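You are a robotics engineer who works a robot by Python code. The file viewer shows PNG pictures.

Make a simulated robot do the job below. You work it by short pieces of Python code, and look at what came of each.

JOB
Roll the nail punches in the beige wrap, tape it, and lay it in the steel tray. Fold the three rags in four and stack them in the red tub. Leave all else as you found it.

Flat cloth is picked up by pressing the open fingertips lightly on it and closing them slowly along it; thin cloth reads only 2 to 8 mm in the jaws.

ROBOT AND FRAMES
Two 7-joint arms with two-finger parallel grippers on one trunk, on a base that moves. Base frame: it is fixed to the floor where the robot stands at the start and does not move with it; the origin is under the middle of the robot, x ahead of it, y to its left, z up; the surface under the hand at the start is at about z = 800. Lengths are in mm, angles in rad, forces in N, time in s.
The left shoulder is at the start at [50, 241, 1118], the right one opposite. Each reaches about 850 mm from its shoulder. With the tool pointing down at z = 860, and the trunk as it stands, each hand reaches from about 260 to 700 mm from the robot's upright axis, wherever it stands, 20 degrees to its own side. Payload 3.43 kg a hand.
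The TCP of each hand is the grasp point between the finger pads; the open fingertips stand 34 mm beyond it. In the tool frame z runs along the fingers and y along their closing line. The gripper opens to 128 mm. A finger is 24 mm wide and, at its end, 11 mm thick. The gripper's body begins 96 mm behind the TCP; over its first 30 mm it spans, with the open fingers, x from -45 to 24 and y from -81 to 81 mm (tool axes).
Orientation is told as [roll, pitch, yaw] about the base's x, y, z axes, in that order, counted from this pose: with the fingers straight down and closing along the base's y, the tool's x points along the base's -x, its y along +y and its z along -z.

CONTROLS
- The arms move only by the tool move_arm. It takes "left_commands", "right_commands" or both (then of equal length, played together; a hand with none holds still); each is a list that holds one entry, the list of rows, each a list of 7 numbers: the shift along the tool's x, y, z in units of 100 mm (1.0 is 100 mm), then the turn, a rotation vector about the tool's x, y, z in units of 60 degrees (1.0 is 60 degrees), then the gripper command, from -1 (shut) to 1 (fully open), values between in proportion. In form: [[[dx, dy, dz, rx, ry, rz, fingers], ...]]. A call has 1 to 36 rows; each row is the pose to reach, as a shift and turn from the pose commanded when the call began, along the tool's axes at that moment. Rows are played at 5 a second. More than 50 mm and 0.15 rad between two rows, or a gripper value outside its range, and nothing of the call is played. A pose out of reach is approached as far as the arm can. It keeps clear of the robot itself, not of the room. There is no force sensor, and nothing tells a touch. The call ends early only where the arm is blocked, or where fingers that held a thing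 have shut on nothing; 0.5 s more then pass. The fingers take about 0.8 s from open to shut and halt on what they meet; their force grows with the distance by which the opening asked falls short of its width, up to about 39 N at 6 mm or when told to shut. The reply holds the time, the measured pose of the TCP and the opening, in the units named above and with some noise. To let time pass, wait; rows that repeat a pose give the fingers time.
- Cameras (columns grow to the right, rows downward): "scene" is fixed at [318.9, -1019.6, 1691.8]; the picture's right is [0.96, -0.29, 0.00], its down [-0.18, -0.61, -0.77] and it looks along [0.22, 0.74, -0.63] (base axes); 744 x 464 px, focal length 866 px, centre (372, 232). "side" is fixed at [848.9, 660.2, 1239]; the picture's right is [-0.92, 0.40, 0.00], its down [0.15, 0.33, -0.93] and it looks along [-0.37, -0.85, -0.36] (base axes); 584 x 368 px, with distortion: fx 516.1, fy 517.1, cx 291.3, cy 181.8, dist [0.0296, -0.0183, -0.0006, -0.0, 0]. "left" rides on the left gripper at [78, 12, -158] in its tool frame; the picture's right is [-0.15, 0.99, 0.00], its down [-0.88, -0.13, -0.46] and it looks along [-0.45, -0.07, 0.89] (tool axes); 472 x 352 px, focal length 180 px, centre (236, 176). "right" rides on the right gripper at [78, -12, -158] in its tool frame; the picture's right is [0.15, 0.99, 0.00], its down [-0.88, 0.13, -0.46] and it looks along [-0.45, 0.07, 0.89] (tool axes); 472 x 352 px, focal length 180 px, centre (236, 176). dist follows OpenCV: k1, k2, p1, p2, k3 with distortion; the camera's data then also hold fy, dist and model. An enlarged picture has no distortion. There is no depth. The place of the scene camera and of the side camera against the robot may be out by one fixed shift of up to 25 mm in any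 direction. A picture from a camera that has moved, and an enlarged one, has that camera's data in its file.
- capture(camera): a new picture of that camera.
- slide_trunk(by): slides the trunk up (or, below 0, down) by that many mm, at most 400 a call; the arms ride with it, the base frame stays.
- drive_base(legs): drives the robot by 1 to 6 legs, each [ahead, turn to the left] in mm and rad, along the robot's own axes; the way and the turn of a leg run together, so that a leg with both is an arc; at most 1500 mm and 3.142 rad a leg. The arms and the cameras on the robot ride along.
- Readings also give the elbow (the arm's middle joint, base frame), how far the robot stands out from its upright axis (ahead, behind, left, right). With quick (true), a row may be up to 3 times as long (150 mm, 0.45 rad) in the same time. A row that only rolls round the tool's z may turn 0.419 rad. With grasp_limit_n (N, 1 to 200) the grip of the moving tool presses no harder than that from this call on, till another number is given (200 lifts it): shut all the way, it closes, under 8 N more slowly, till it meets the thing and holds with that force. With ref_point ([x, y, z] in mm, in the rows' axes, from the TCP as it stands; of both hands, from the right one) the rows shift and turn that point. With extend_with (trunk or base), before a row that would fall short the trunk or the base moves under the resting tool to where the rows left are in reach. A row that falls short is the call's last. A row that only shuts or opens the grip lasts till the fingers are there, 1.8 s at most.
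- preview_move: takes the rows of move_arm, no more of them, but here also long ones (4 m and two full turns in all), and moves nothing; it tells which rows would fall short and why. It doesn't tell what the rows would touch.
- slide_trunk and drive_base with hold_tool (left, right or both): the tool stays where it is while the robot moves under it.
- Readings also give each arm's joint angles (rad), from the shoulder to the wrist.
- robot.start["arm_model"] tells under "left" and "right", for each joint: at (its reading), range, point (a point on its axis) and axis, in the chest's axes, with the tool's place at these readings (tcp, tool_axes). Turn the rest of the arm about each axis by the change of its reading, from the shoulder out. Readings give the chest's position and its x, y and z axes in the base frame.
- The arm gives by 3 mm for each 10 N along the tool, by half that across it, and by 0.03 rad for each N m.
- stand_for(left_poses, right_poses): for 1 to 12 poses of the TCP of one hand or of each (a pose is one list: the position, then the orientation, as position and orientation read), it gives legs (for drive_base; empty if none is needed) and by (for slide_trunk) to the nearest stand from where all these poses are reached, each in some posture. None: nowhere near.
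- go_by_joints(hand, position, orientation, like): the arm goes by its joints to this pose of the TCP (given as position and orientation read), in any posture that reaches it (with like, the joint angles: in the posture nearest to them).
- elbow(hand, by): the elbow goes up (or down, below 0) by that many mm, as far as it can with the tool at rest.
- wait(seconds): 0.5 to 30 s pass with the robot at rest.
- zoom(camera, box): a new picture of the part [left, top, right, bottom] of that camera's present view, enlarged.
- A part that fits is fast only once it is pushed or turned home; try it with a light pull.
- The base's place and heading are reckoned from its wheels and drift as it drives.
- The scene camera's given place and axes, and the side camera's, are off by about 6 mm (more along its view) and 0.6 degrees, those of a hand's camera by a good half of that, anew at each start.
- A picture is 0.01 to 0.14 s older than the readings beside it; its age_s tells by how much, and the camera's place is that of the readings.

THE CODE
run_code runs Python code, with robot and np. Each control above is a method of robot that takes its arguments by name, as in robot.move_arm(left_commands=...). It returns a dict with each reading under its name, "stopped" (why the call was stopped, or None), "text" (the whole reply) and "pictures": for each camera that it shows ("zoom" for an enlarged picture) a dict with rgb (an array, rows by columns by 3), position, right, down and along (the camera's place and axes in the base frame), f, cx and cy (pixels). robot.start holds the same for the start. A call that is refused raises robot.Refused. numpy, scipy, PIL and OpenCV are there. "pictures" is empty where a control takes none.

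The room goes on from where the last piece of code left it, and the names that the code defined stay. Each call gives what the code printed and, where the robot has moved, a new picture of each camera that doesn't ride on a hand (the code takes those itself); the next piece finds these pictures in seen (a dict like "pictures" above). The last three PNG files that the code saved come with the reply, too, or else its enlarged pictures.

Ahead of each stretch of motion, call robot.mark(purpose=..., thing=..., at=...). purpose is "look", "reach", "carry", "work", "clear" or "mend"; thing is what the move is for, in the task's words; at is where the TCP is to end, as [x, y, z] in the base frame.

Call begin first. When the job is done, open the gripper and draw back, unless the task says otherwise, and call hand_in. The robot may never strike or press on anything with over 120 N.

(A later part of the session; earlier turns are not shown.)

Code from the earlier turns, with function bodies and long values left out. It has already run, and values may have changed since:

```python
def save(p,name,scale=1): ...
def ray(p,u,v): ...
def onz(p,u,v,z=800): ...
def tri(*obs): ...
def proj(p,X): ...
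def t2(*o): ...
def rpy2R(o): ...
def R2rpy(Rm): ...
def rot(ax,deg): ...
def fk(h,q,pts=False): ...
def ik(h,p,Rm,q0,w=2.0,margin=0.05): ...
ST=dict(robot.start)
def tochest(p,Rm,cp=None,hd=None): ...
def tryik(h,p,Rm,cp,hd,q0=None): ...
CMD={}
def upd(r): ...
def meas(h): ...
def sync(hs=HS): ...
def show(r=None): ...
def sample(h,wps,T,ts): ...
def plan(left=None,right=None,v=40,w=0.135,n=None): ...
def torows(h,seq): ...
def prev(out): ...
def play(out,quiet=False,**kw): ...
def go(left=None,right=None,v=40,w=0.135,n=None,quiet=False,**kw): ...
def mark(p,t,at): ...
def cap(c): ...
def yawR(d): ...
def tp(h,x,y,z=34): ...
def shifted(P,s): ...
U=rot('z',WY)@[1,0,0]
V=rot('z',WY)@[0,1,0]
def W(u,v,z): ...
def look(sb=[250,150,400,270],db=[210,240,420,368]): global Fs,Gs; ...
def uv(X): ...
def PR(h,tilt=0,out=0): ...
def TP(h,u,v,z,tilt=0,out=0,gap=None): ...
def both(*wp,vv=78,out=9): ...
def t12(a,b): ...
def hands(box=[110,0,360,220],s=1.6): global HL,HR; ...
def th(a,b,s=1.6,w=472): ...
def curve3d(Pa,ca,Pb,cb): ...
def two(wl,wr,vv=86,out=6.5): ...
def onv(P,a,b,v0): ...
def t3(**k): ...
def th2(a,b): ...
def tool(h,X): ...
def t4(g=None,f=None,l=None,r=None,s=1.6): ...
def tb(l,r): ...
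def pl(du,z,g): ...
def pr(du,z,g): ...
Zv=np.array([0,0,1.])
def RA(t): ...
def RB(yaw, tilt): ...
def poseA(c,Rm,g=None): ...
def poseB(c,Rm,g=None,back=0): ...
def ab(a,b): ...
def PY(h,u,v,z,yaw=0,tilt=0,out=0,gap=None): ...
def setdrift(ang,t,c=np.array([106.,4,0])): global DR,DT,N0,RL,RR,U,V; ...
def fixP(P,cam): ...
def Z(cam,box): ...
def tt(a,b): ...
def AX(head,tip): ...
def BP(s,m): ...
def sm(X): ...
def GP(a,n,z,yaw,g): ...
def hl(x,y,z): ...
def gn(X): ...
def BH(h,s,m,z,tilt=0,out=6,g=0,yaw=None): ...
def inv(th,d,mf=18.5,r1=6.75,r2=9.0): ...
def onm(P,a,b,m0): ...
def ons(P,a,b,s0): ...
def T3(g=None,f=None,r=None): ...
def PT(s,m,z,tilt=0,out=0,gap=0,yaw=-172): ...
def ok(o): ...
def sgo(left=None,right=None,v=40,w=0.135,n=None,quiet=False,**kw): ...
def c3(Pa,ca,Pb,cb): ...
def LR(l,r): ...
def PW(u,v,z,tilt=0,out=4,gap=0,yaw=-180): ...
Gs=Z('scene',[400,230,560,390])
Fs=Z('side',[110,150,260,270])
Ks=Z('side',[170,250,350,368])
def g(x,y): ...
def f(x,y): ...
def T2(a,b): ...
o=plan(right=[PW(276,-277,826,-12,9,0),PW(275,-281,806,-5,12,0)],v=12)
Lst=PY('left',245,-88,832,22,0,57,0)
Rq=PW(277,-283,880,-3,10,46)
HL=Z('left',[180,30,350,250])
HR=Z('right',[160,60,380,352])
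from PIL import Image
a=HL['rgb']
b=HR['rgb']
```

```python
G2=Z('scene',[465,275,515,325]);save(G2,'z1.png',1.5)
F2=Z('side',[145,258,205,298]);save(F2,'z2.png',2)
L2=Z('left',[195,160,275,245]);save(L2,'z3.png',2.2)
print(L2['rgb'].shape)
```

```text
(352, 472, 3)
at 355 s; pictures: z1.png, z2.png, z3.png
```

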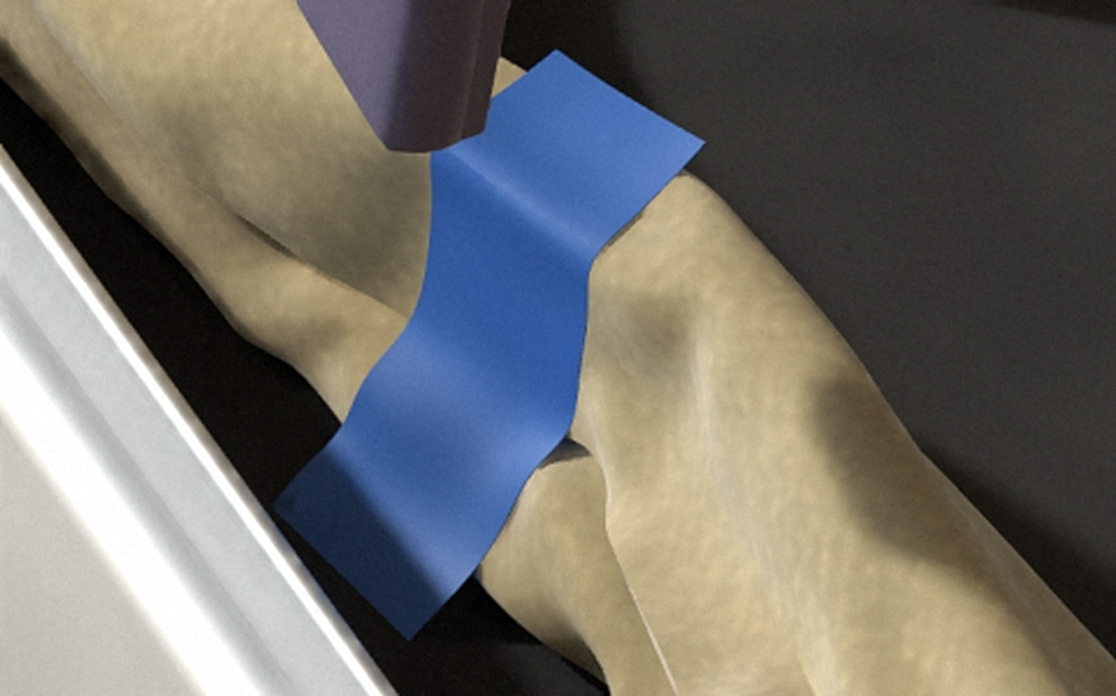

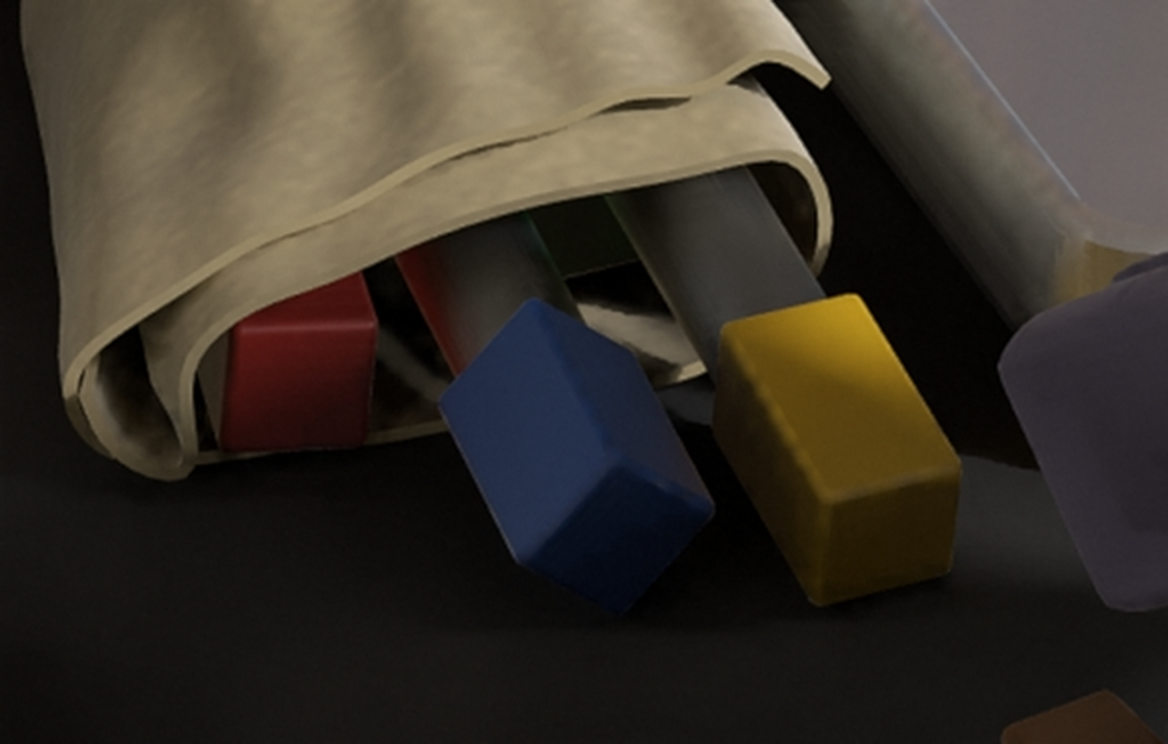

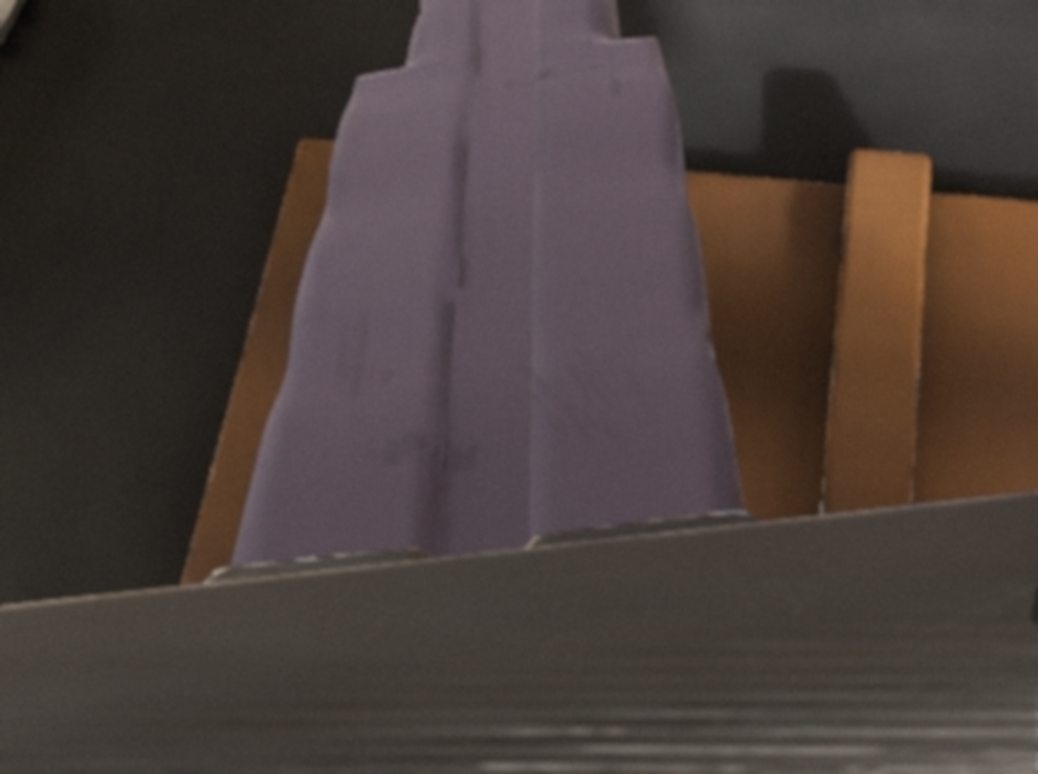

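```python
L2=Z('left',[205,45,285,145]);save(L2,'z1.png',2.2)
R2=Z('right',[205,105,285,185]);save(R2,'z2.png',2.2)
print(L2['f'],R2['f'])
```

```text
632.3 790.4
at 355 s; pictures: z1.png, z2.png
```

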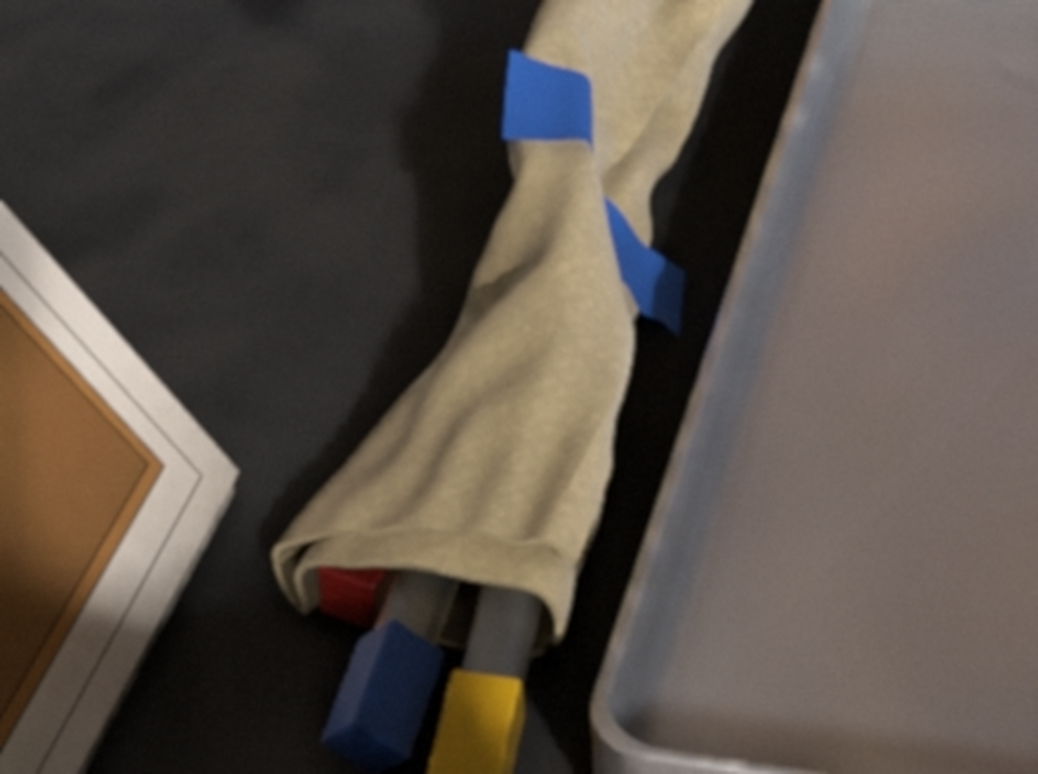

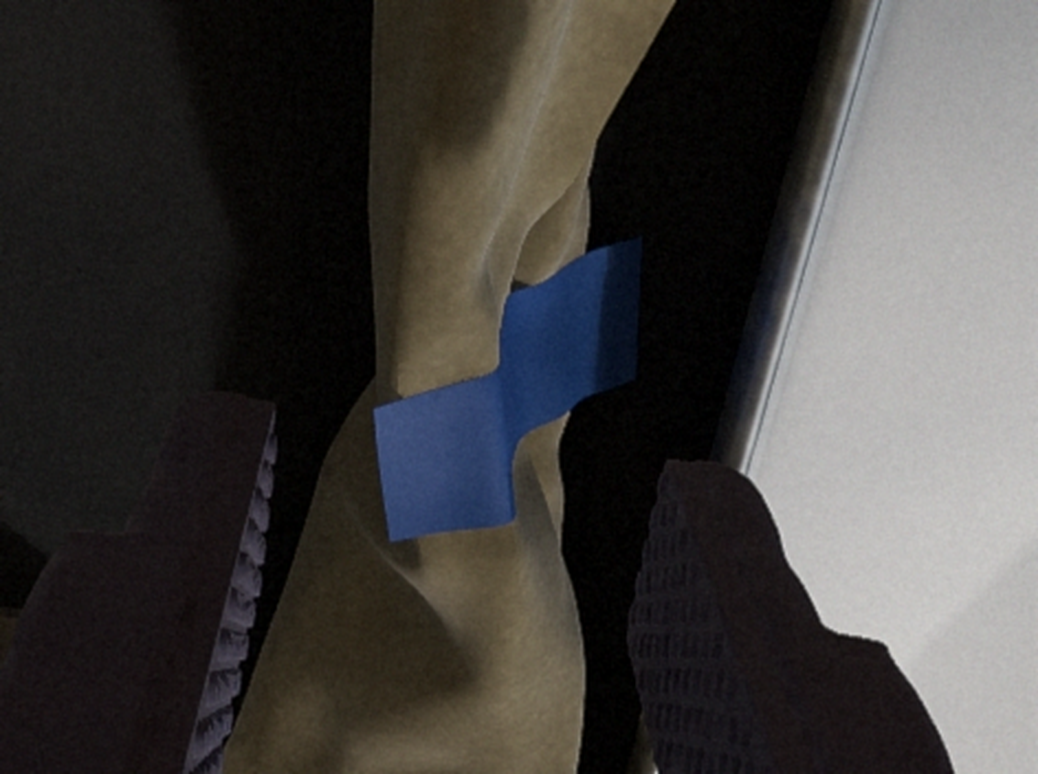

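```python
def TT(n,*obs):
    X,e=tri(*obs);print(n,uv(X),e);return uv(X)
g2=lambda x,y:(G2,x/1.5,y/1.5); f2=lambda x,y:(F2,x/2,y/2); l2=lambda x,y:(L2,x/2.2,y/2.2); r2=lambda x,y:(R2,x/2.2,y/2.2)
TT('foot -v',g2(410,639),l2(684,269),r2(641,238))
TT('foot +v',g2(274,506),l2(679,333),r2(635,379))
TT('top -v',g2(705,144),l2(510,50),r2(374,408))
TT('top +v',g2(556,50),l2(503,140),r2(390,541))
TT('bend -v',g2(592,262),l2(590,78),r2(500,370))
TT('seam -v',g2(568,434),r2(508,298))
TT('yel front top L',f2(722,326),l2(455,672))
TT('yel front top R',f2(860,294),l2(523,678))
TT('blue front top',f2(535,298),l2(393,621))
TT('blue end low',f2(620,613),l2(375,768))
TT('red top R',f2(375,320),l2(378,590))
TT('red low L',f2(222,450),l2(322,612))
TT('mouth L',f2(64,390),l2(272,553))
TT('tail corner',f2(829,82),l2(573,562))
for p in [(818,604),(950,572)]: print('yel end low',uv(onz(F2,p[0]/2,p[1]/2,800)))
```

```text
foot -v [ 253.2 -290.8  800.2] [2.6, 1.5, 2.3]
foot +v [ 249.1 -267.5  800. ] [2.5, 1.3, 2.3]
top -v [ 288.4 -281.5  850.7] [2.6, 1.1, 2.5]
top +v [ 283.6 -258.2  845.7] [2.7, 1.1, 2.5]
bend -v [ 272.8 -286.5  843.5] [2.8, 1.4, 2.7]
seam -v [ 270.9 -291.2  827. ] [0.2, 0.2]
yel front top L [ 262.1 -143.3  817.1] [0.4, 0.4]
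yel front top R [ 249.8 -144.6  816.2] [0.0, 0.0]
blue front top [ 275.8 -150.6  820. ] [0.4, 0.4]
blue end low [ 276.3 -131.8  800. ] [0.2, 0.2]
red top R [ 285.6 -166.   812. ] [0.9, 0.9]
red low L [ 299.6 -167.   802.8] [0.8, 0.8]
mouth L [ 311.3 -173.7  809.3] [0.1, 0.1]
tail corner [ 245.3 -164.   825.9] [0.1, 0.1]
yel end low [ 261.2 -124.9  800. ]
yel end low [ 249.9 -124.2  800. ]
at 355 s; pictures: none, as the robot has not moved
```

```python
def plane_of(P,a,b):
    o,d1=P['position'],None
    r1=ray(P,*a);r2=ray(P,*b)
    r1=r1[1] if isinstance(r1,tuple) else r1; r2=r2[1] if isinstance(r2,tuple) else r2
    n=np.cross(r1,r2);return n/np.linalg.norm(n)
def axis2(Pa,ea,Pb,eb):
    na=[plane_of(Pa,*e) for e in ea];nb=[plane_of(Pb,*e) for e in eb]
    N=np.array(na+nb);d=np.linalg.svd(N)[2][-1]
    return np.array([d@U,d@V,d[2]]),np.linalg.svd(N)[1]
h=lambda x,y:(x/2,y/2);k=lambda x,y:(x/2.2,y/2.2)
print(axis2(F2,[(h(605,195),h(712,375)),(h(750,168),h(828,296)),(h(860,294),h(960,458)),(h(722,326),h(828,503))],L2,[(k(481,588),k(463,668)),(k(540,598),k(527,675)),(k(455,672),k(430,765))]))
print(axis2(F2,[(h(395,255),h(455,378)),(h(530,212),h(578,312)),(h(535,298),h(625,463))],L2,[(k(400,572),k(374,628)),(k(460,580),k(438,645)),(k(393,621),k(360,720))]))
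g1=lambda x,y:(Gs,x/1.5,y/1.5)
TT('yel end top R',f2(960,458),g1(224,84));TT('yel end top L',f2(828,503),g1(256,71));TT('yel front R',f2(860,294),g1(261,114),l2(523,678));TT('yel front L',f2(722,326),g1(291,101),l2(455,672))
TT('blue end top',f2(625,463),g1(311,63))
```

```text
(array([-0.06004468,  0.97223546, -0.22616995]), array([2.50780134, 0.8415452 , 0.05228882]))
(array([-0.01497191, -0.99322585,  0.11523131]), array([2.28962679, 0.86725794, 0.07397869]))
yel end top R [ 249.4 -120.9  812.9] [0.1, 0.1]
yel end top L [ 261.5 -119.2  813.2] [0.2, 0.2]
yel front R [ 250.4 -143.7  817.3] [0.5, 1.3, 1.0]
yel front L [ 262.3 -142.3  818.1] [0.3, 0.6, 0.8]
blue end top [ 276.6 -126.7  817.5] [0.7, 0.7]
at 355 s; pictures: none, as the robot has not moved
```

```python
def PF(u,v,z,lean=76,yaw=20,roll=90,gap=128,off=None):
    # pose whose LOWER fingertip centre is at (u,v,z)
    Rm=rot(Zv,yaw)@PR('left',0,lean);Rm=Rm@rot(np.array([0,0,1.]),roll)
    s=-np.sign(Rm[2,1]) if abs(roll)>1 else 0
    o=(gap/2+5.5) if off is None else off
    return (W(u,v,z)-Rm@np.array([0,s*o,34]),Rm,gap)
def uvd(d): return np.array([d@U,d@V,d[2]])
def lowpts(h,o):
    res=[]
    for p,Rm,g in o[h]:
        tips=[p+Rm@np.array([x,s*y,34]) for x in(-12,12) for s in(-1,1) for y in(g/2,g/2+11)]
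        body=[p+Rm@np.array([x,y,z]) for x in(-45,24) for y in(-81,81) for z in(-96,-126)]
        t=min(tips,key=lambda X:X[2]);b=min(body,key=lambda X:X[2]);res.append(np.r_[uv(t),uv(b)])
    return np.array(res)
for roll in (90,-90):
    P=PF(258,-108,810,roll=roll);print(roll,'x',uvd(P[1][:,0]),uv(P[0]))
    mid=(W(240,-75,885)-34*P[1][:,2],rot(Zv,21)@PR('left',0,66)@rot(np.array([0,0,1.]),roll/2),70)
    o=plan(left=[mid,PF(252,-95,822,roll=roll),PF(262,-112,809,roll=roll),PF(270,-195,810,roll=roll)]);print(ok(o))
    print(lowpts('left',o).round(0))
```

```text
90 x [-9.39692621e-01 -3.42020143e-01  1.66059840e-16] [252.5 -92.8 885.7]
(False, "left hand would fall short: row 16 (row 16: the arm would meet the robot's body; short by 19.0 mm and 0.0 rad; the last pose is in reach with the trunk moved by -50.0 mm; with extend_with the robot looks for a place from which the rows are in reach)")
[[ 226.  -81.  831.  121.   19.  863.]
 [ 221.  -77.  838.  125.   31.  862.]
 [ 217.  -73.  843.  131.   41.  860.]
 [ 214.  -71.  845.  139.   50.  858.]
 [ 212.  -68.  845.  149.   57.  855.]
 [ 211.  -66.  842.  160.   63.  851.]
 [ 214.  -65.  837.  172.   65.  846.]
 [ 220.  -67.  833.  185.   65.  843.]
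 [ 227.  -70.  828.  200.   62.  840.]
 [ 237.  -76.  824.  216.   57.  840.]
 [ 249.  -82.  820.  233.   50.  840.]
 [ 263.  -90.  817.  250.   42.  842.]
 [ 273. -107.  804.  260.   24.  829.]
 [ 278. -129.  804.  266.    2.  829.]
 [ 281. -157.  804.  269.  -26.  830.]
 [ 281. -190.  805.  268.  -58.  830.]]
-90 x [9.39692621e-01 3.42020143e-01 2.64838022e-16] [252.5 -92.8 885.7]
(False, "left hand would fall short: row 16 (row 16: the arm would meet the robot's body; short by 4.0 mm and 0.0 rad; the last pose is in reach with the trunk moved by -50.0 mm; with extend_with the robot looks for a place from which the rows are in reach)")
[[ 254.  -70.  831.  261.   75.  864.]
 [ 255.  -63.  838.  251.   81.  862.]
 [ 256.  -58.  843.  241.   84.  860.]
 [ 257.  -54.  845.  230.   85.  858.]
 [ 257.  -51.  845.  220.   84.  855.]
 [ 256.  -49.  842.  208.   81.  851.]
 [ 254.  -50.  837.  199.   75.  846.]
 [ 251.  -55.  833.  190.   67.  843.]
 [ 249.  -62.  828.  183.   56.  841.]
 [ 246.  -72.  824.  176.   42.  840.]
 [ 243.  -84.  820.  170.   27.  841.]
 [ 240.  -98.  817.  166.   11.  842.]
 [ 250. -115.  804.  176.   -6.  829.]
 [ 256. -137.  804.  181.  -29.  829.]
 [ 259. -165.  804.  184.  -56.  830.]
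 [ 258. -198.  805.  184.  -89.  830.]]
at 355 s; pictures: scene, side
```

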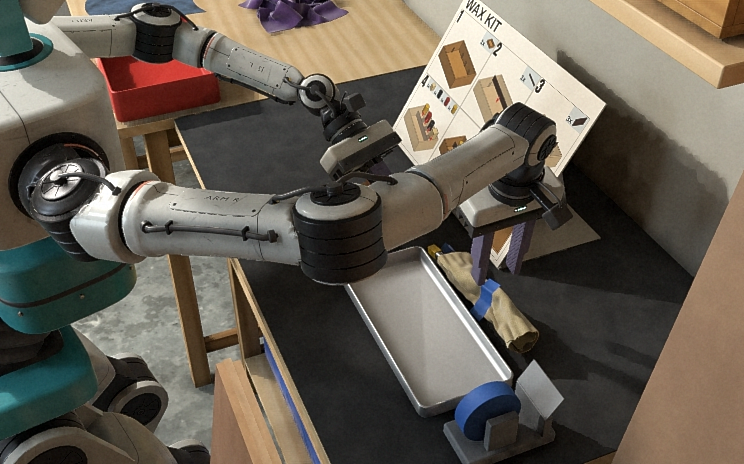

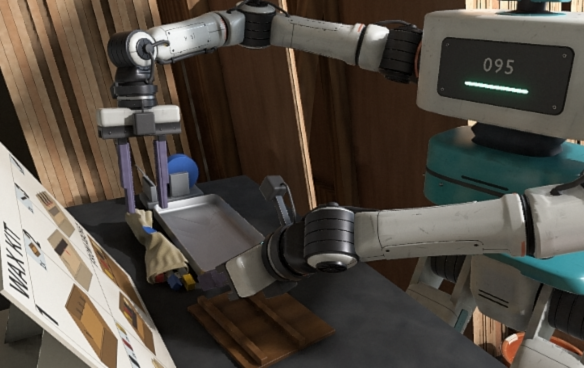

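```python
for p in [(190,298),(225,286),(410,215),(445,204),(628,672),(592,692)]: print('rail',uv(onz(Ks,p[0]/2,p[1]/2,815)))
print('tray rim', [uv(onz(L2,x/2.2,y/2.2,820)).round(1) for x,y in [(590,700),(596,735),(625,765),(660,510),(730,270)]])
for roll in (90,-90):
  for yaw in (8,12,15):
    P=PF(258,-108,810,roll=roll,yaw=yaw)
    mid=(W(240,-75,885)-34*P[1][:,2],rot(Zv,18)@PR('left',0,66)@rot(np.array([0,0,1.]),roll/2),70)
    o=plan(left=[mid,PF(252,-95,822,roll=roll,yaw=yaw),PF(264,-112,809,roll=roll,yaw=yaw),PF(272,-195,810,roll=roll,yaw=yaw)]);print(roll,yaw,ok(o))
```

```text
rail [260.1 -77.4 815. ]
rail [251.2 -78.2 815. ]
rail [201.  -85.6 815. ]
rail [191.5 -86.  815. ]
rail [228.   88.9 815. ]
rail [236.7  90.7 815. ]
tray rim [array([ 235.8, -138.6,  820. ]), array([ 232.9, -131.3,  820. ]), array([ 226.7, -126. ,  820. ]), array([ 234.7, -185.9,  820. ]), array([ 236.7, -258.6,  820. ])]
90 8 (False, 'left hand would fall short: row 14, 15, 16, 17, 18 (row 14: joint 7 at its end (1 is at the shoulder); short by 4.0 mm and 0.052 rad; no clear posture reaches the last pose from here; it does with the base 100.0 mm ahead and 0.0 to the left; it does with the t')
90 12 (False, 'left hand would fall short: row 15, 16, 17, 18 (row 15: joint 7 at its end (1 is at the shoulder); short by 11.0 mm and 0.0 rad; no clear posture reaches the last pose from here; it does with the base 100.0 mm ahead and 0.0 to the left; it does with the tool t')
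90 15 (False, "left hand would fall short: row 16, 17, 18 (row 16: the arm would meet the robot's body; short by 15.0 mm and 0.0 rad; the last pose is in reach with the trunk moved by -150.0 mm; with extend_with the robot looks for a place from which the rows are in reach)")
-90 8 (False, 'left hand would fall short: row 13, 14, 15, 16 (row 13: the arm is stretched; short by 11.0 mm and 0.0 rad; no clear posture reaches the last pose from here; it does with the base 100.0 mm ahead and 0.0 to the left; it does with the tool turned by [0.035, -0.1')
-90 12 (False, "left hand would fall short: row 14, 15, 16 (row 14: the arm would meet the robot's body; short by 7.0 mm and 0.0 rad; no clear posture reaches the last pose from here; it does with the base 100.0 mm ahead and 0.0 to the left; it does with the tool turned by [0")
-90 15 (False, "left hand would fall short: row 15, 16 (row 15: the arm would meet the robot's body; short by 10.0 mm and 0.0 rad; the last pose is in reach with the trunk moved by -100.0 mm; with extend_with the robot looks for a place from which the rows are in reach)")
at 355 s; pictures: scene, side
```

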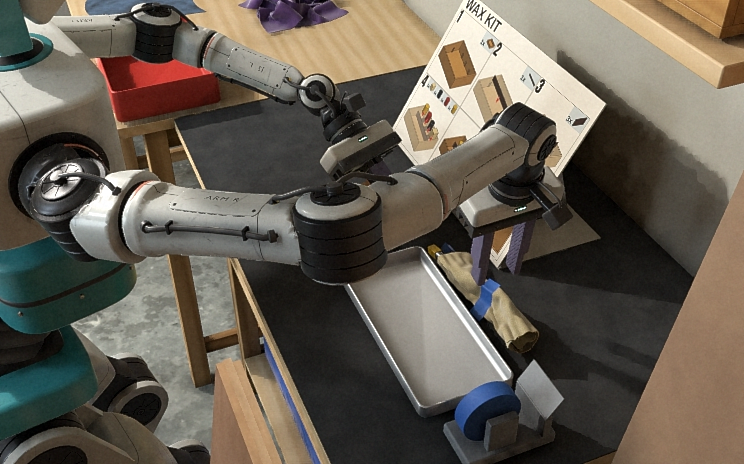

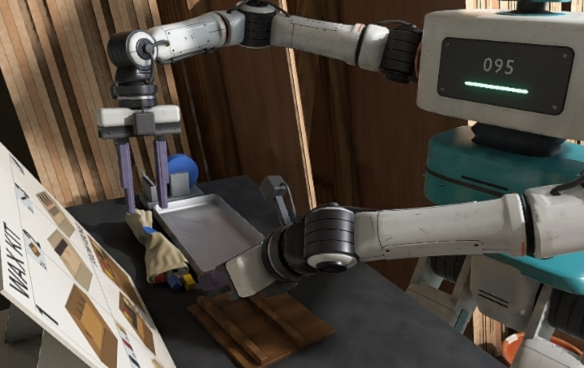

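```python
L3=Z('left',[195,160,275,245]);F3=Z('side',[180,280,260,330]);save(F3,'z2.png',2)
K=lambda x,y:(Ks,x/2,y/2); l3=lambda x,y:(L3,x/2.2,y/2.2)
TT('near rail top L',K(410,215),l3(853,150));TT('near rail top R',K(445,204),l3(931,155));TT('board corner',K(126,360),l3(300,140))
```

```text
near rail top L [201.3 -85.4 815.3] [0.2, 0.2]
near rail top R [191.4 -87.1 814.5] [0.5, 0.5]
board corner [277.3 -75.  805.1] [0.1, 0.1]
at 355 s; pictures: z2.png
```

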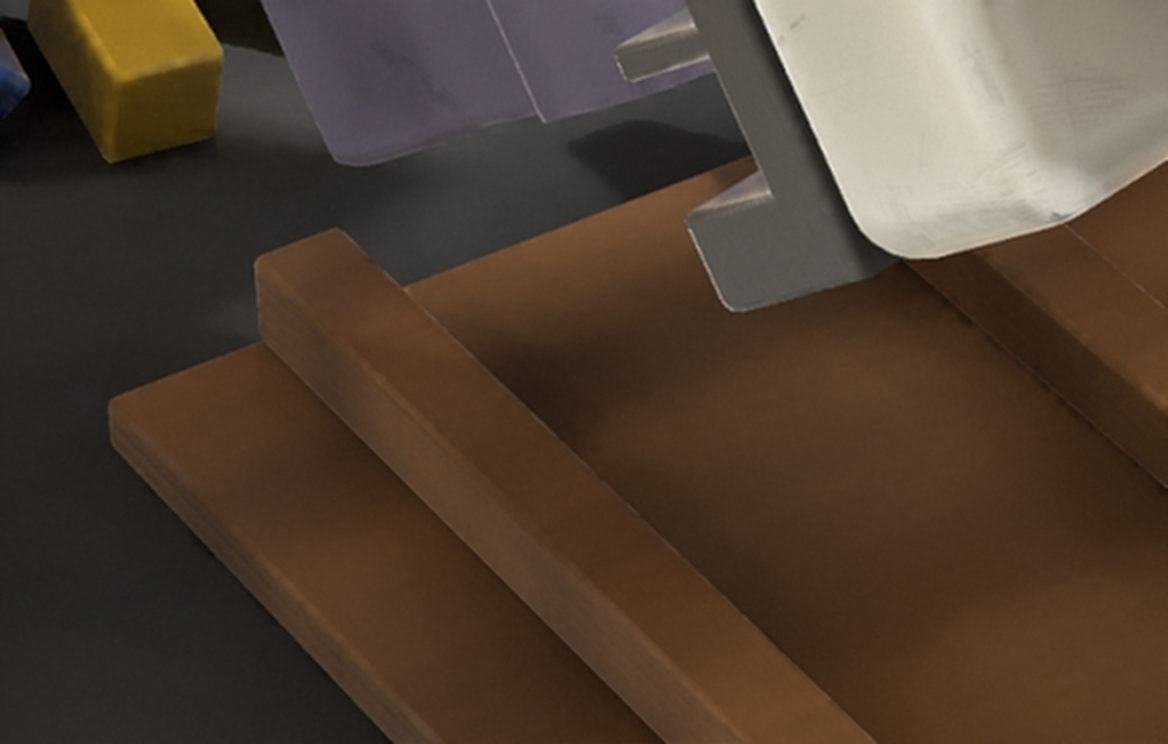

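```python
A_,B_,C_=[uv(onz(Ks,x/2,y/2,805.3)) for x,y in [(126,360),(622,171),(1059,505)]]
print(A_,B_,C_,'centre',(A_+C_)/2,'rot',np.degrees(np.arctan2(*(A_-B_)[1::-1])), np.linalg.norm(A_-B_),np.linalg.norm(C_-B_))
```

```text
[277.3 -74.5 805.3] [139.7 -92.9 805.3] [117.   75.4 805.3] centre [1.9715e+02 4.5000e-01 8.0530e+02] rot 7.616462019293471 138.82478164938712 169.82396768418764
at 355 s; pictures: none, as the robot has not moved
```

```python
mark('mend','nail punches',CMD['left'][0])
r=robot.slide_trunk(by=-100,hold_tool='both');upd(r);print(r['stopped']);sync();show(r);print(ST['left_elbow'],ST['right_elbow'])
def PFs(v,u,z,lean,yaw=15): return PF(u,v,z,lean=lean,yaw=yaw,roll=-90)
P=PFs(-100,260,822,62)
mid=(W(243,-100,880)-34*P[1][:,2],rot(Zv,19)@PR('left',0,60)@rot(np.array([0,0,1.]),-45),70)
path=[mid,PFs(-98,260,828,62),PFs(-113,264,812,62),PFs(-145,266,810.5,68),PFs(-170,269,809.5,73),PFs(-195,272,809.5,74)]
o=plan(left=path);print(ok(o));print(lowpts('left',o).round(0))
```

```text
None
left [687.   19.7 850.5] [  0.   57.1 117.6] gap 0.0 err [0. 0. 0.] [0. 0. 0.] q [ 1.57  0.14 -1.7   1.19 -0.91  0.57 -0.75]
right [ 750.4 -201.8  912.6] [ -2.8 -10.   96.1] gap 44.3 err [0. 0. 0.] [0. 0. 0.] q [ 2.09  0.97 -2.    1.21 -1.17  1.56  2.01]
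t 357.5 base [107.5, 5.2, 0.345] chest [106.5, 4.0, 1018.9]
[356.0, 374.0, 1014.0] [478.0, -379.0, 1106.0]
(True, 'every row is in reach')
[[ 256.  -76.  831.  263.   68.  866.]
 [ 258.  -75.  838.  255.   68.  867.]
 [ 260.  -74.  843.  247.   68.  868.]
 [ 262.  -73.  845.  238.   66.  868.]
 [ 262.  -72.  846.  228.   62.  868.]
 [ 261.  -72.  843.  218.   58.  867.]
 [ 259.  -72.  840.  209.   53.  867.]
 [ 258.  -74.  837.  203.   47.  868.]
 [ 256.  -78.  833.  198.   39.  869.]
 [ 255.  -83.  830.  193.   30.  872.]
 [ 252.  -90.  826.  189.   19.  875.]
 [ 248.  -99.  823.  185.    6.  879.]
 [ 252. -114.  807.  189.   -9.  863.]
 [ 254. -146.  805.  190.  -36.  848.]
 [ 257. -172.  804.  192.  -58.  836.]
 [ 260. -197.  804.  195.  -83.  834.]]
at 358 s; pictures: scene, side
```

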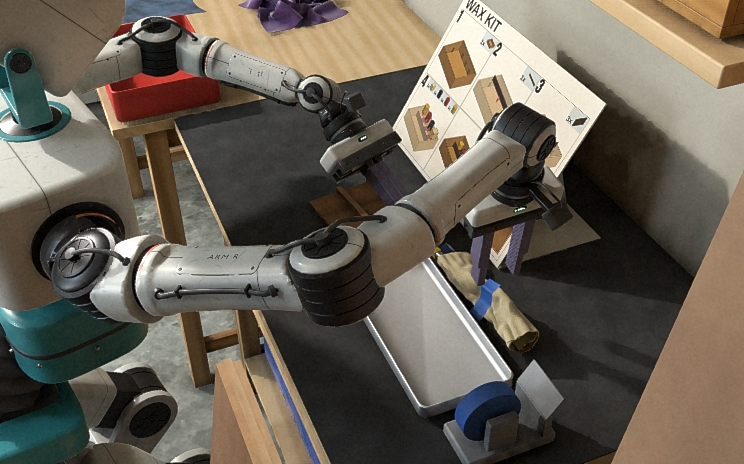

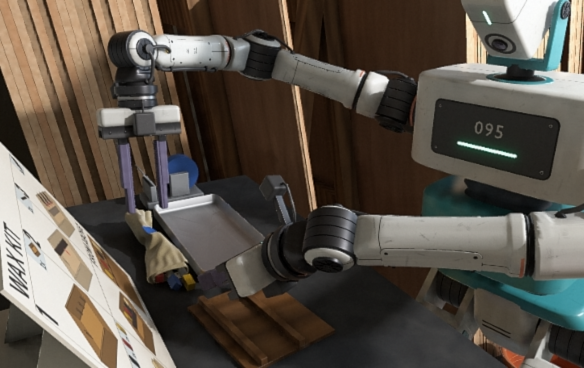

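```python
E=PFs(-142,266,811,67)
mark('mend','nail punches',E[0])
sgo(left=[mid,PFs(-99,261,827,62),PFs(-113,264,812.5,62),E],v=[40,30,12,7],grasp_limit_n=200)
def lk():
    global Gs,Fs,HL,HR
    Gs=Z('scene',[425,235,565,365]);Fs=Z('side',[125,205,225,305]);save(Gs,'z1.png',1.5);save(Fs,'z2.png',2)
    HL=Z('left',[60,0,300,230]);HR=Z('right',[160,50,340,260])
    a=HL['rgb'];b=HR['rgb'];Image.fromarray(np.hstack([a,b])).resize((int(2*a.shape[1]*1.6),int(a.shape[0]*1.6))).save('z3.png')
lk()
```

```text
left [726.  -51.3 888.6] [ 6.650e+01 -1.000e-01 -1.592e+02] gap 127.4 err [0.4 1.6 0.3] [0.4 0.3 0. ] q [ 1.55 -0.17 -1.7   0.7  -0.43  0.73  0.33]
right [ 750.2 -201.7  912.4] [ -2.8 -10.   96.1] gap 44.3 err [-0.2  0.1 -0.2] [0. 0. 0.] q [ 2.09  0.97 -2.    1.21 -1.17  1.56  2.01]
t 361.5 base [107.5, 5.2, 0.345] chest [106.2, 4.1, 1018.9]
at 362 s; pictures: scene, side, z1.png, z2.png, z3.png
```

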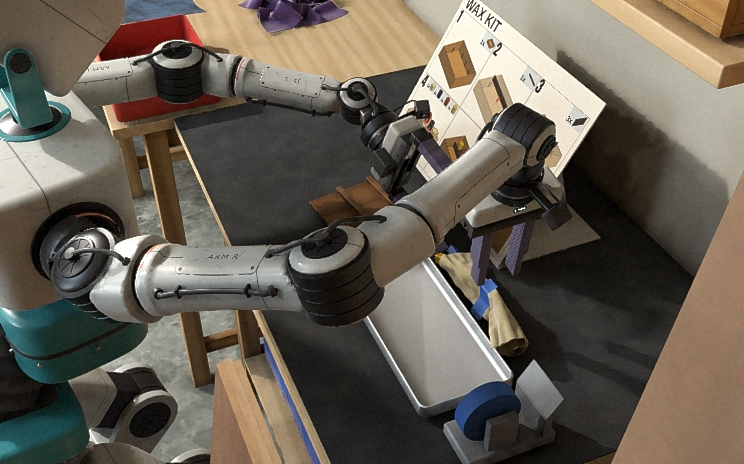

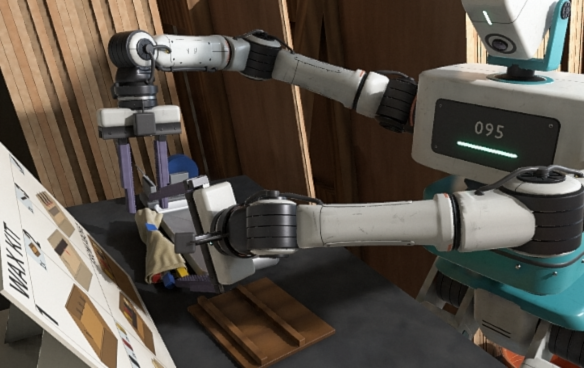

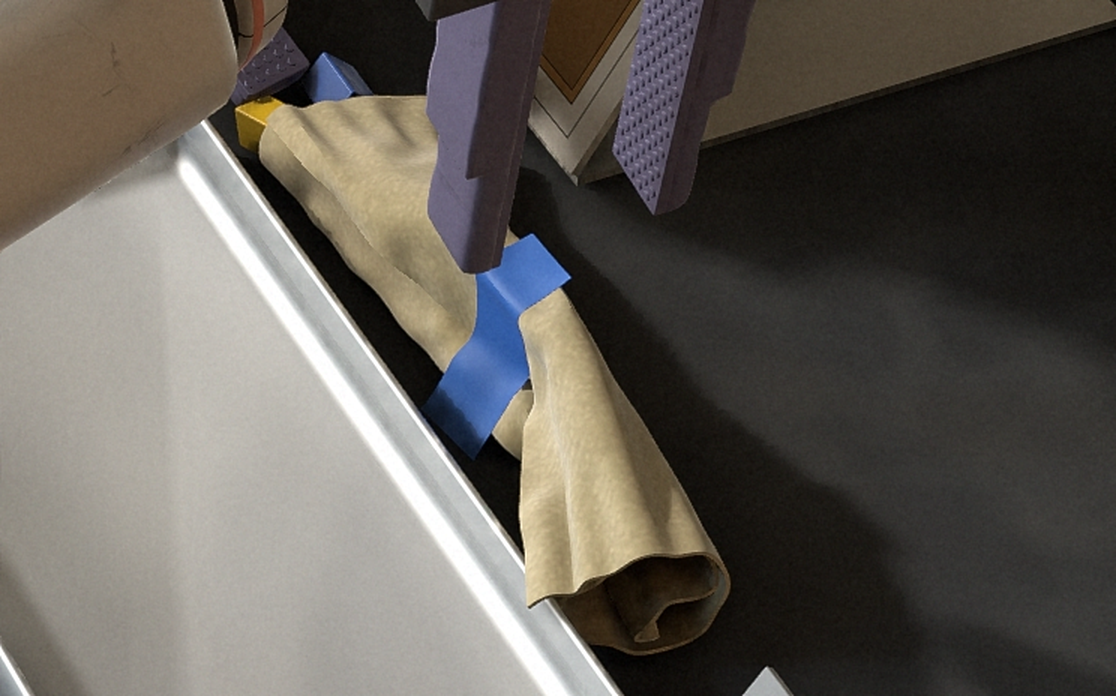

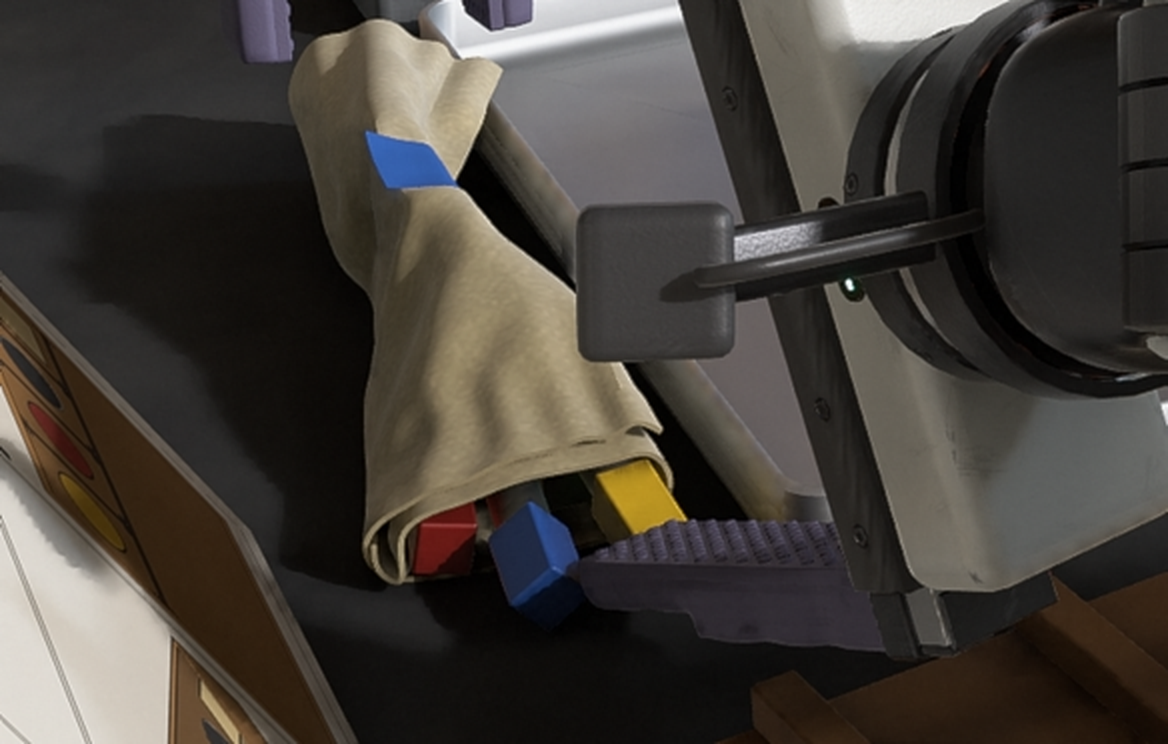

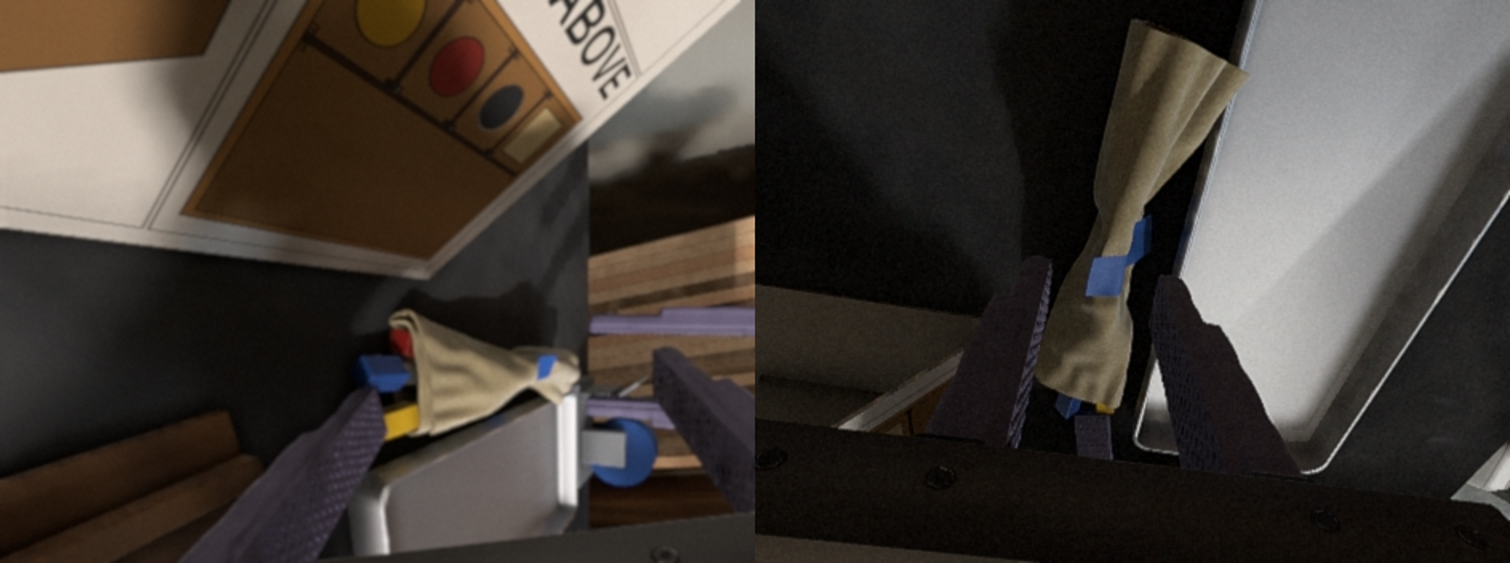

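```python
F2=Z('side',[145,258,205,298]);save(F2,'z2.png',2)
L2=Z('left',[160,110,240,200]);save(L2,'z1.png',2.2)
R2=Z('right',[215,170,285,250]);save(R2,'z3.png',2.2)
p,Rm=meas('left');s=-np.sign(Rm[2,1])
for x in (-12,12):
    for y in (63.7,74.7):
        X=tp('left',x,s*y);print(x,y,uv(X),(proj(F2,X)*2).round(),(proj(L2,X)*2.2).round(),(proj(R2,X)*2.2).round())
```

```text
-12 63.7 [ 255.3 -145.2  816.7] [795. 303.] [395. 571.] [412. 349.]
-12 74.7 [ 254.1 -141.   806.6] [833. 424.] [319. 581.] [417. 327.]
12 63.7 [ 278.4 -139.   816.6] [552. 408.] [345. 413.] [291. 352.]
12 74.7 [ 277.3 -134.8  806.5] [591. 531.] [266. 424.] [300. 331.]
at 362 s; pictures: z2.png, z1.png, z3.png
```

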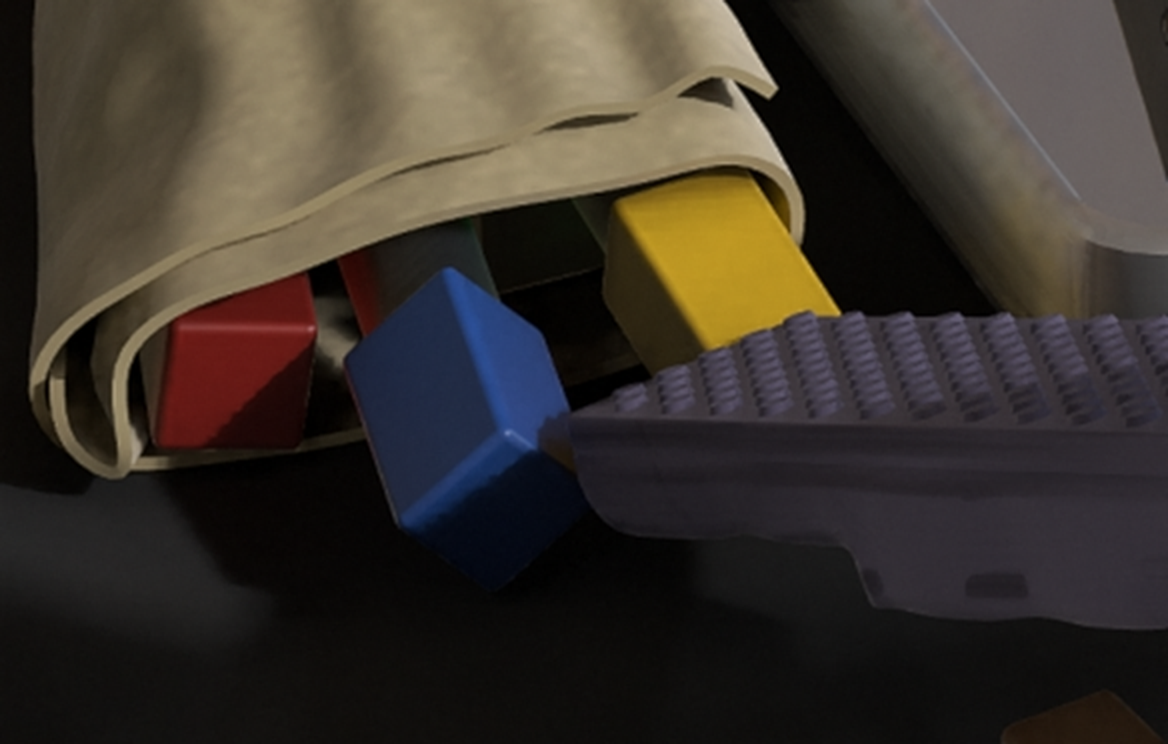

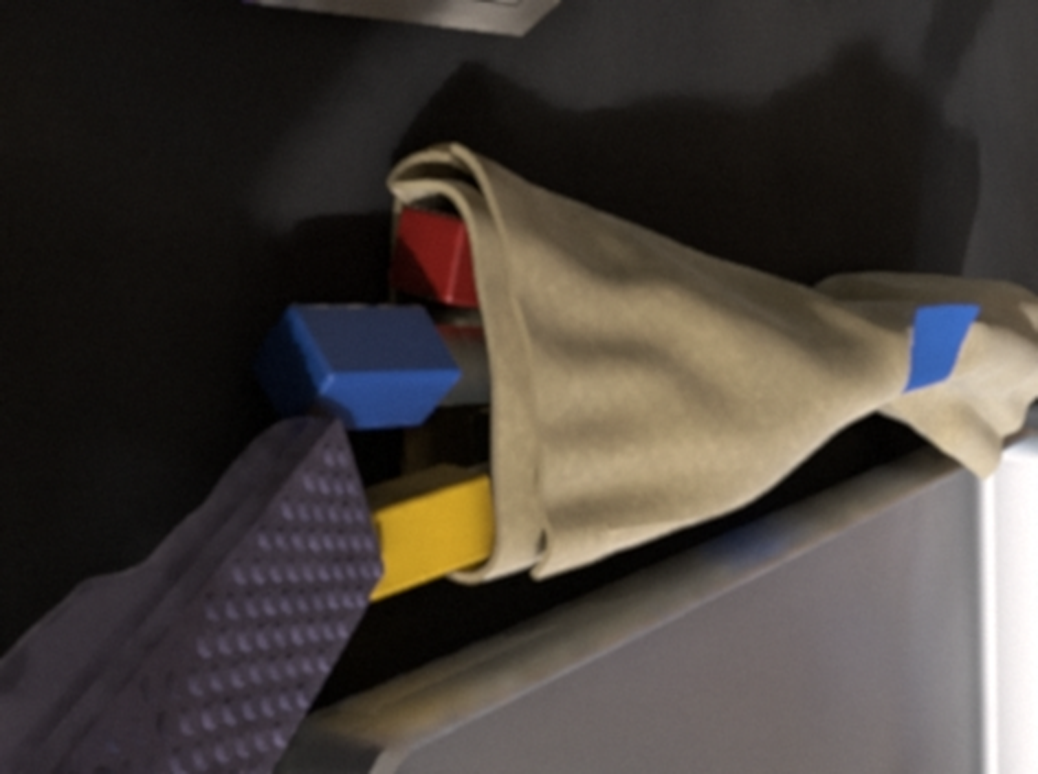

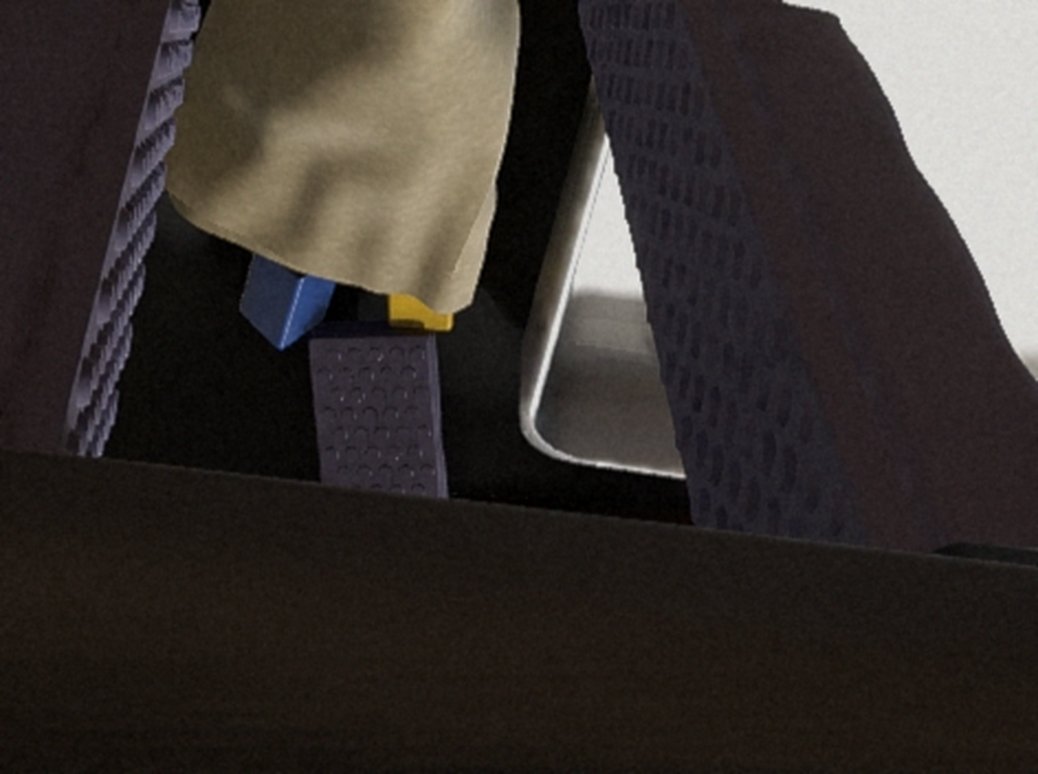

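```python
TT('blue end top',f2(510,435),l2(325,385),r2(282,348))
TT('blue end far',f2(403,526),l2(293,307),r2(242,312))
TT('blue end low',f2(494,590),l2(256,365))
TT('blue front top',f2(447,268),l2(458,373))
TT('yel front top L',f2(614,207),l2(488,474))
TT('yel end top L',l2(372,514),r2(389,322))
TT('red top R',f2(315,322),l2(455,305))
TT('red top L',f2(172,328),l2(462,222))
TT('fin +u',f2(572,412),l2(340,418),r2(310,340))
TT('fin -u',f2(800,313),l2(381,572),r2(432,336))
TT('tail corner',f2(776,92),l2(535,578),r2(452,312))
TT('mouth low',f2(120,476),l2(390,182))
```

```text
blue end top [ 281.6 -138.2  815. ] [0.9, 0.8, 1.3]
blue end far [ 291.1 -140.   808.6] [0.5, 1.2, 1.7]
blue end low [ 284.3 -141.7  799.1] [0.1, 0.1]
blue front top [ 281.7 -156.8  821.7] [0.0, 0.0]
yel front top L [ 265.3 -164.8  818.9] [0.4, 0.4]
yel end top L [ 261.6 -147.2  812.1] [1.3, 1.3]
red top R [ 290.4 -169.8  811.9] [0.0, 0.0]
red top L [ 302.5 -169.3  815.2] [0.1, 0.1]
fin +u [ 276.3 -140.9  814.3] [0.3, 1.2, 1.2]
fin -u [ 253.5 -147.   813.7] [1.0, 1.4, 1.9]
tail corner [ 250.  -165.5  825.5] [0.3, 0.1, 0.3]
mouth low [ 308.6 -168.6  802.9] [0.1, 0.1]
at 362 s; pictures: none, as the robot has not moved
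```

```python
E=PFs(-166,282,809.7,73)
mark('mend','nail punches',E[0])
sgo(left=[PFs(-131,271,811,67),PFs(-130,281,810,68),E],v=[10,10,7])
def lk2():
    global Gs,F2,L2,R2
    Gs=Z('scene',[425,235,565,365]);save(Gs,'z1.png',1.5)
    F2=Z('side',[135,235,215,300]);save(F2,'z2.png',2)
    L2=Z('left',[150,90,290,220]);R2=Z('right',[200,100,300,250])
    a=L2['rgb'];b=R2['rgb'];Image.fromarray(np.hstack([a,b])).resize((int(2*a.shape[1]*1.6),int(a.shape[0]*1.6))).save('z3.png')
lk2()
```

```text
left [741.5 -66.9 885.3] [ 7.280e+01  1.000e-01 -1.592e+02] gap 127.8 err [ 0.4  0.7 -0.8] [ 0.2 -0.   0. ] q [ 1.46 -0.28 -1.6   0.48 -0.39  0.8   0.16]
right [ 750.3 -201.9  912.2] [ -2.8 -10.   96.1] gap 44.3 err [-0.1 -0.1 -0.4] [0. 0. 0.] q [ 2.09  0.97 -2.    1.21 -1.17  1.56  2.01]
t 364.0 base [107.5, 5.1, 0.345] chest [106.4, 4.0, 1018.9]
at 364 s; pictures: scene, side, z1.png, z2.png, z3.png
```

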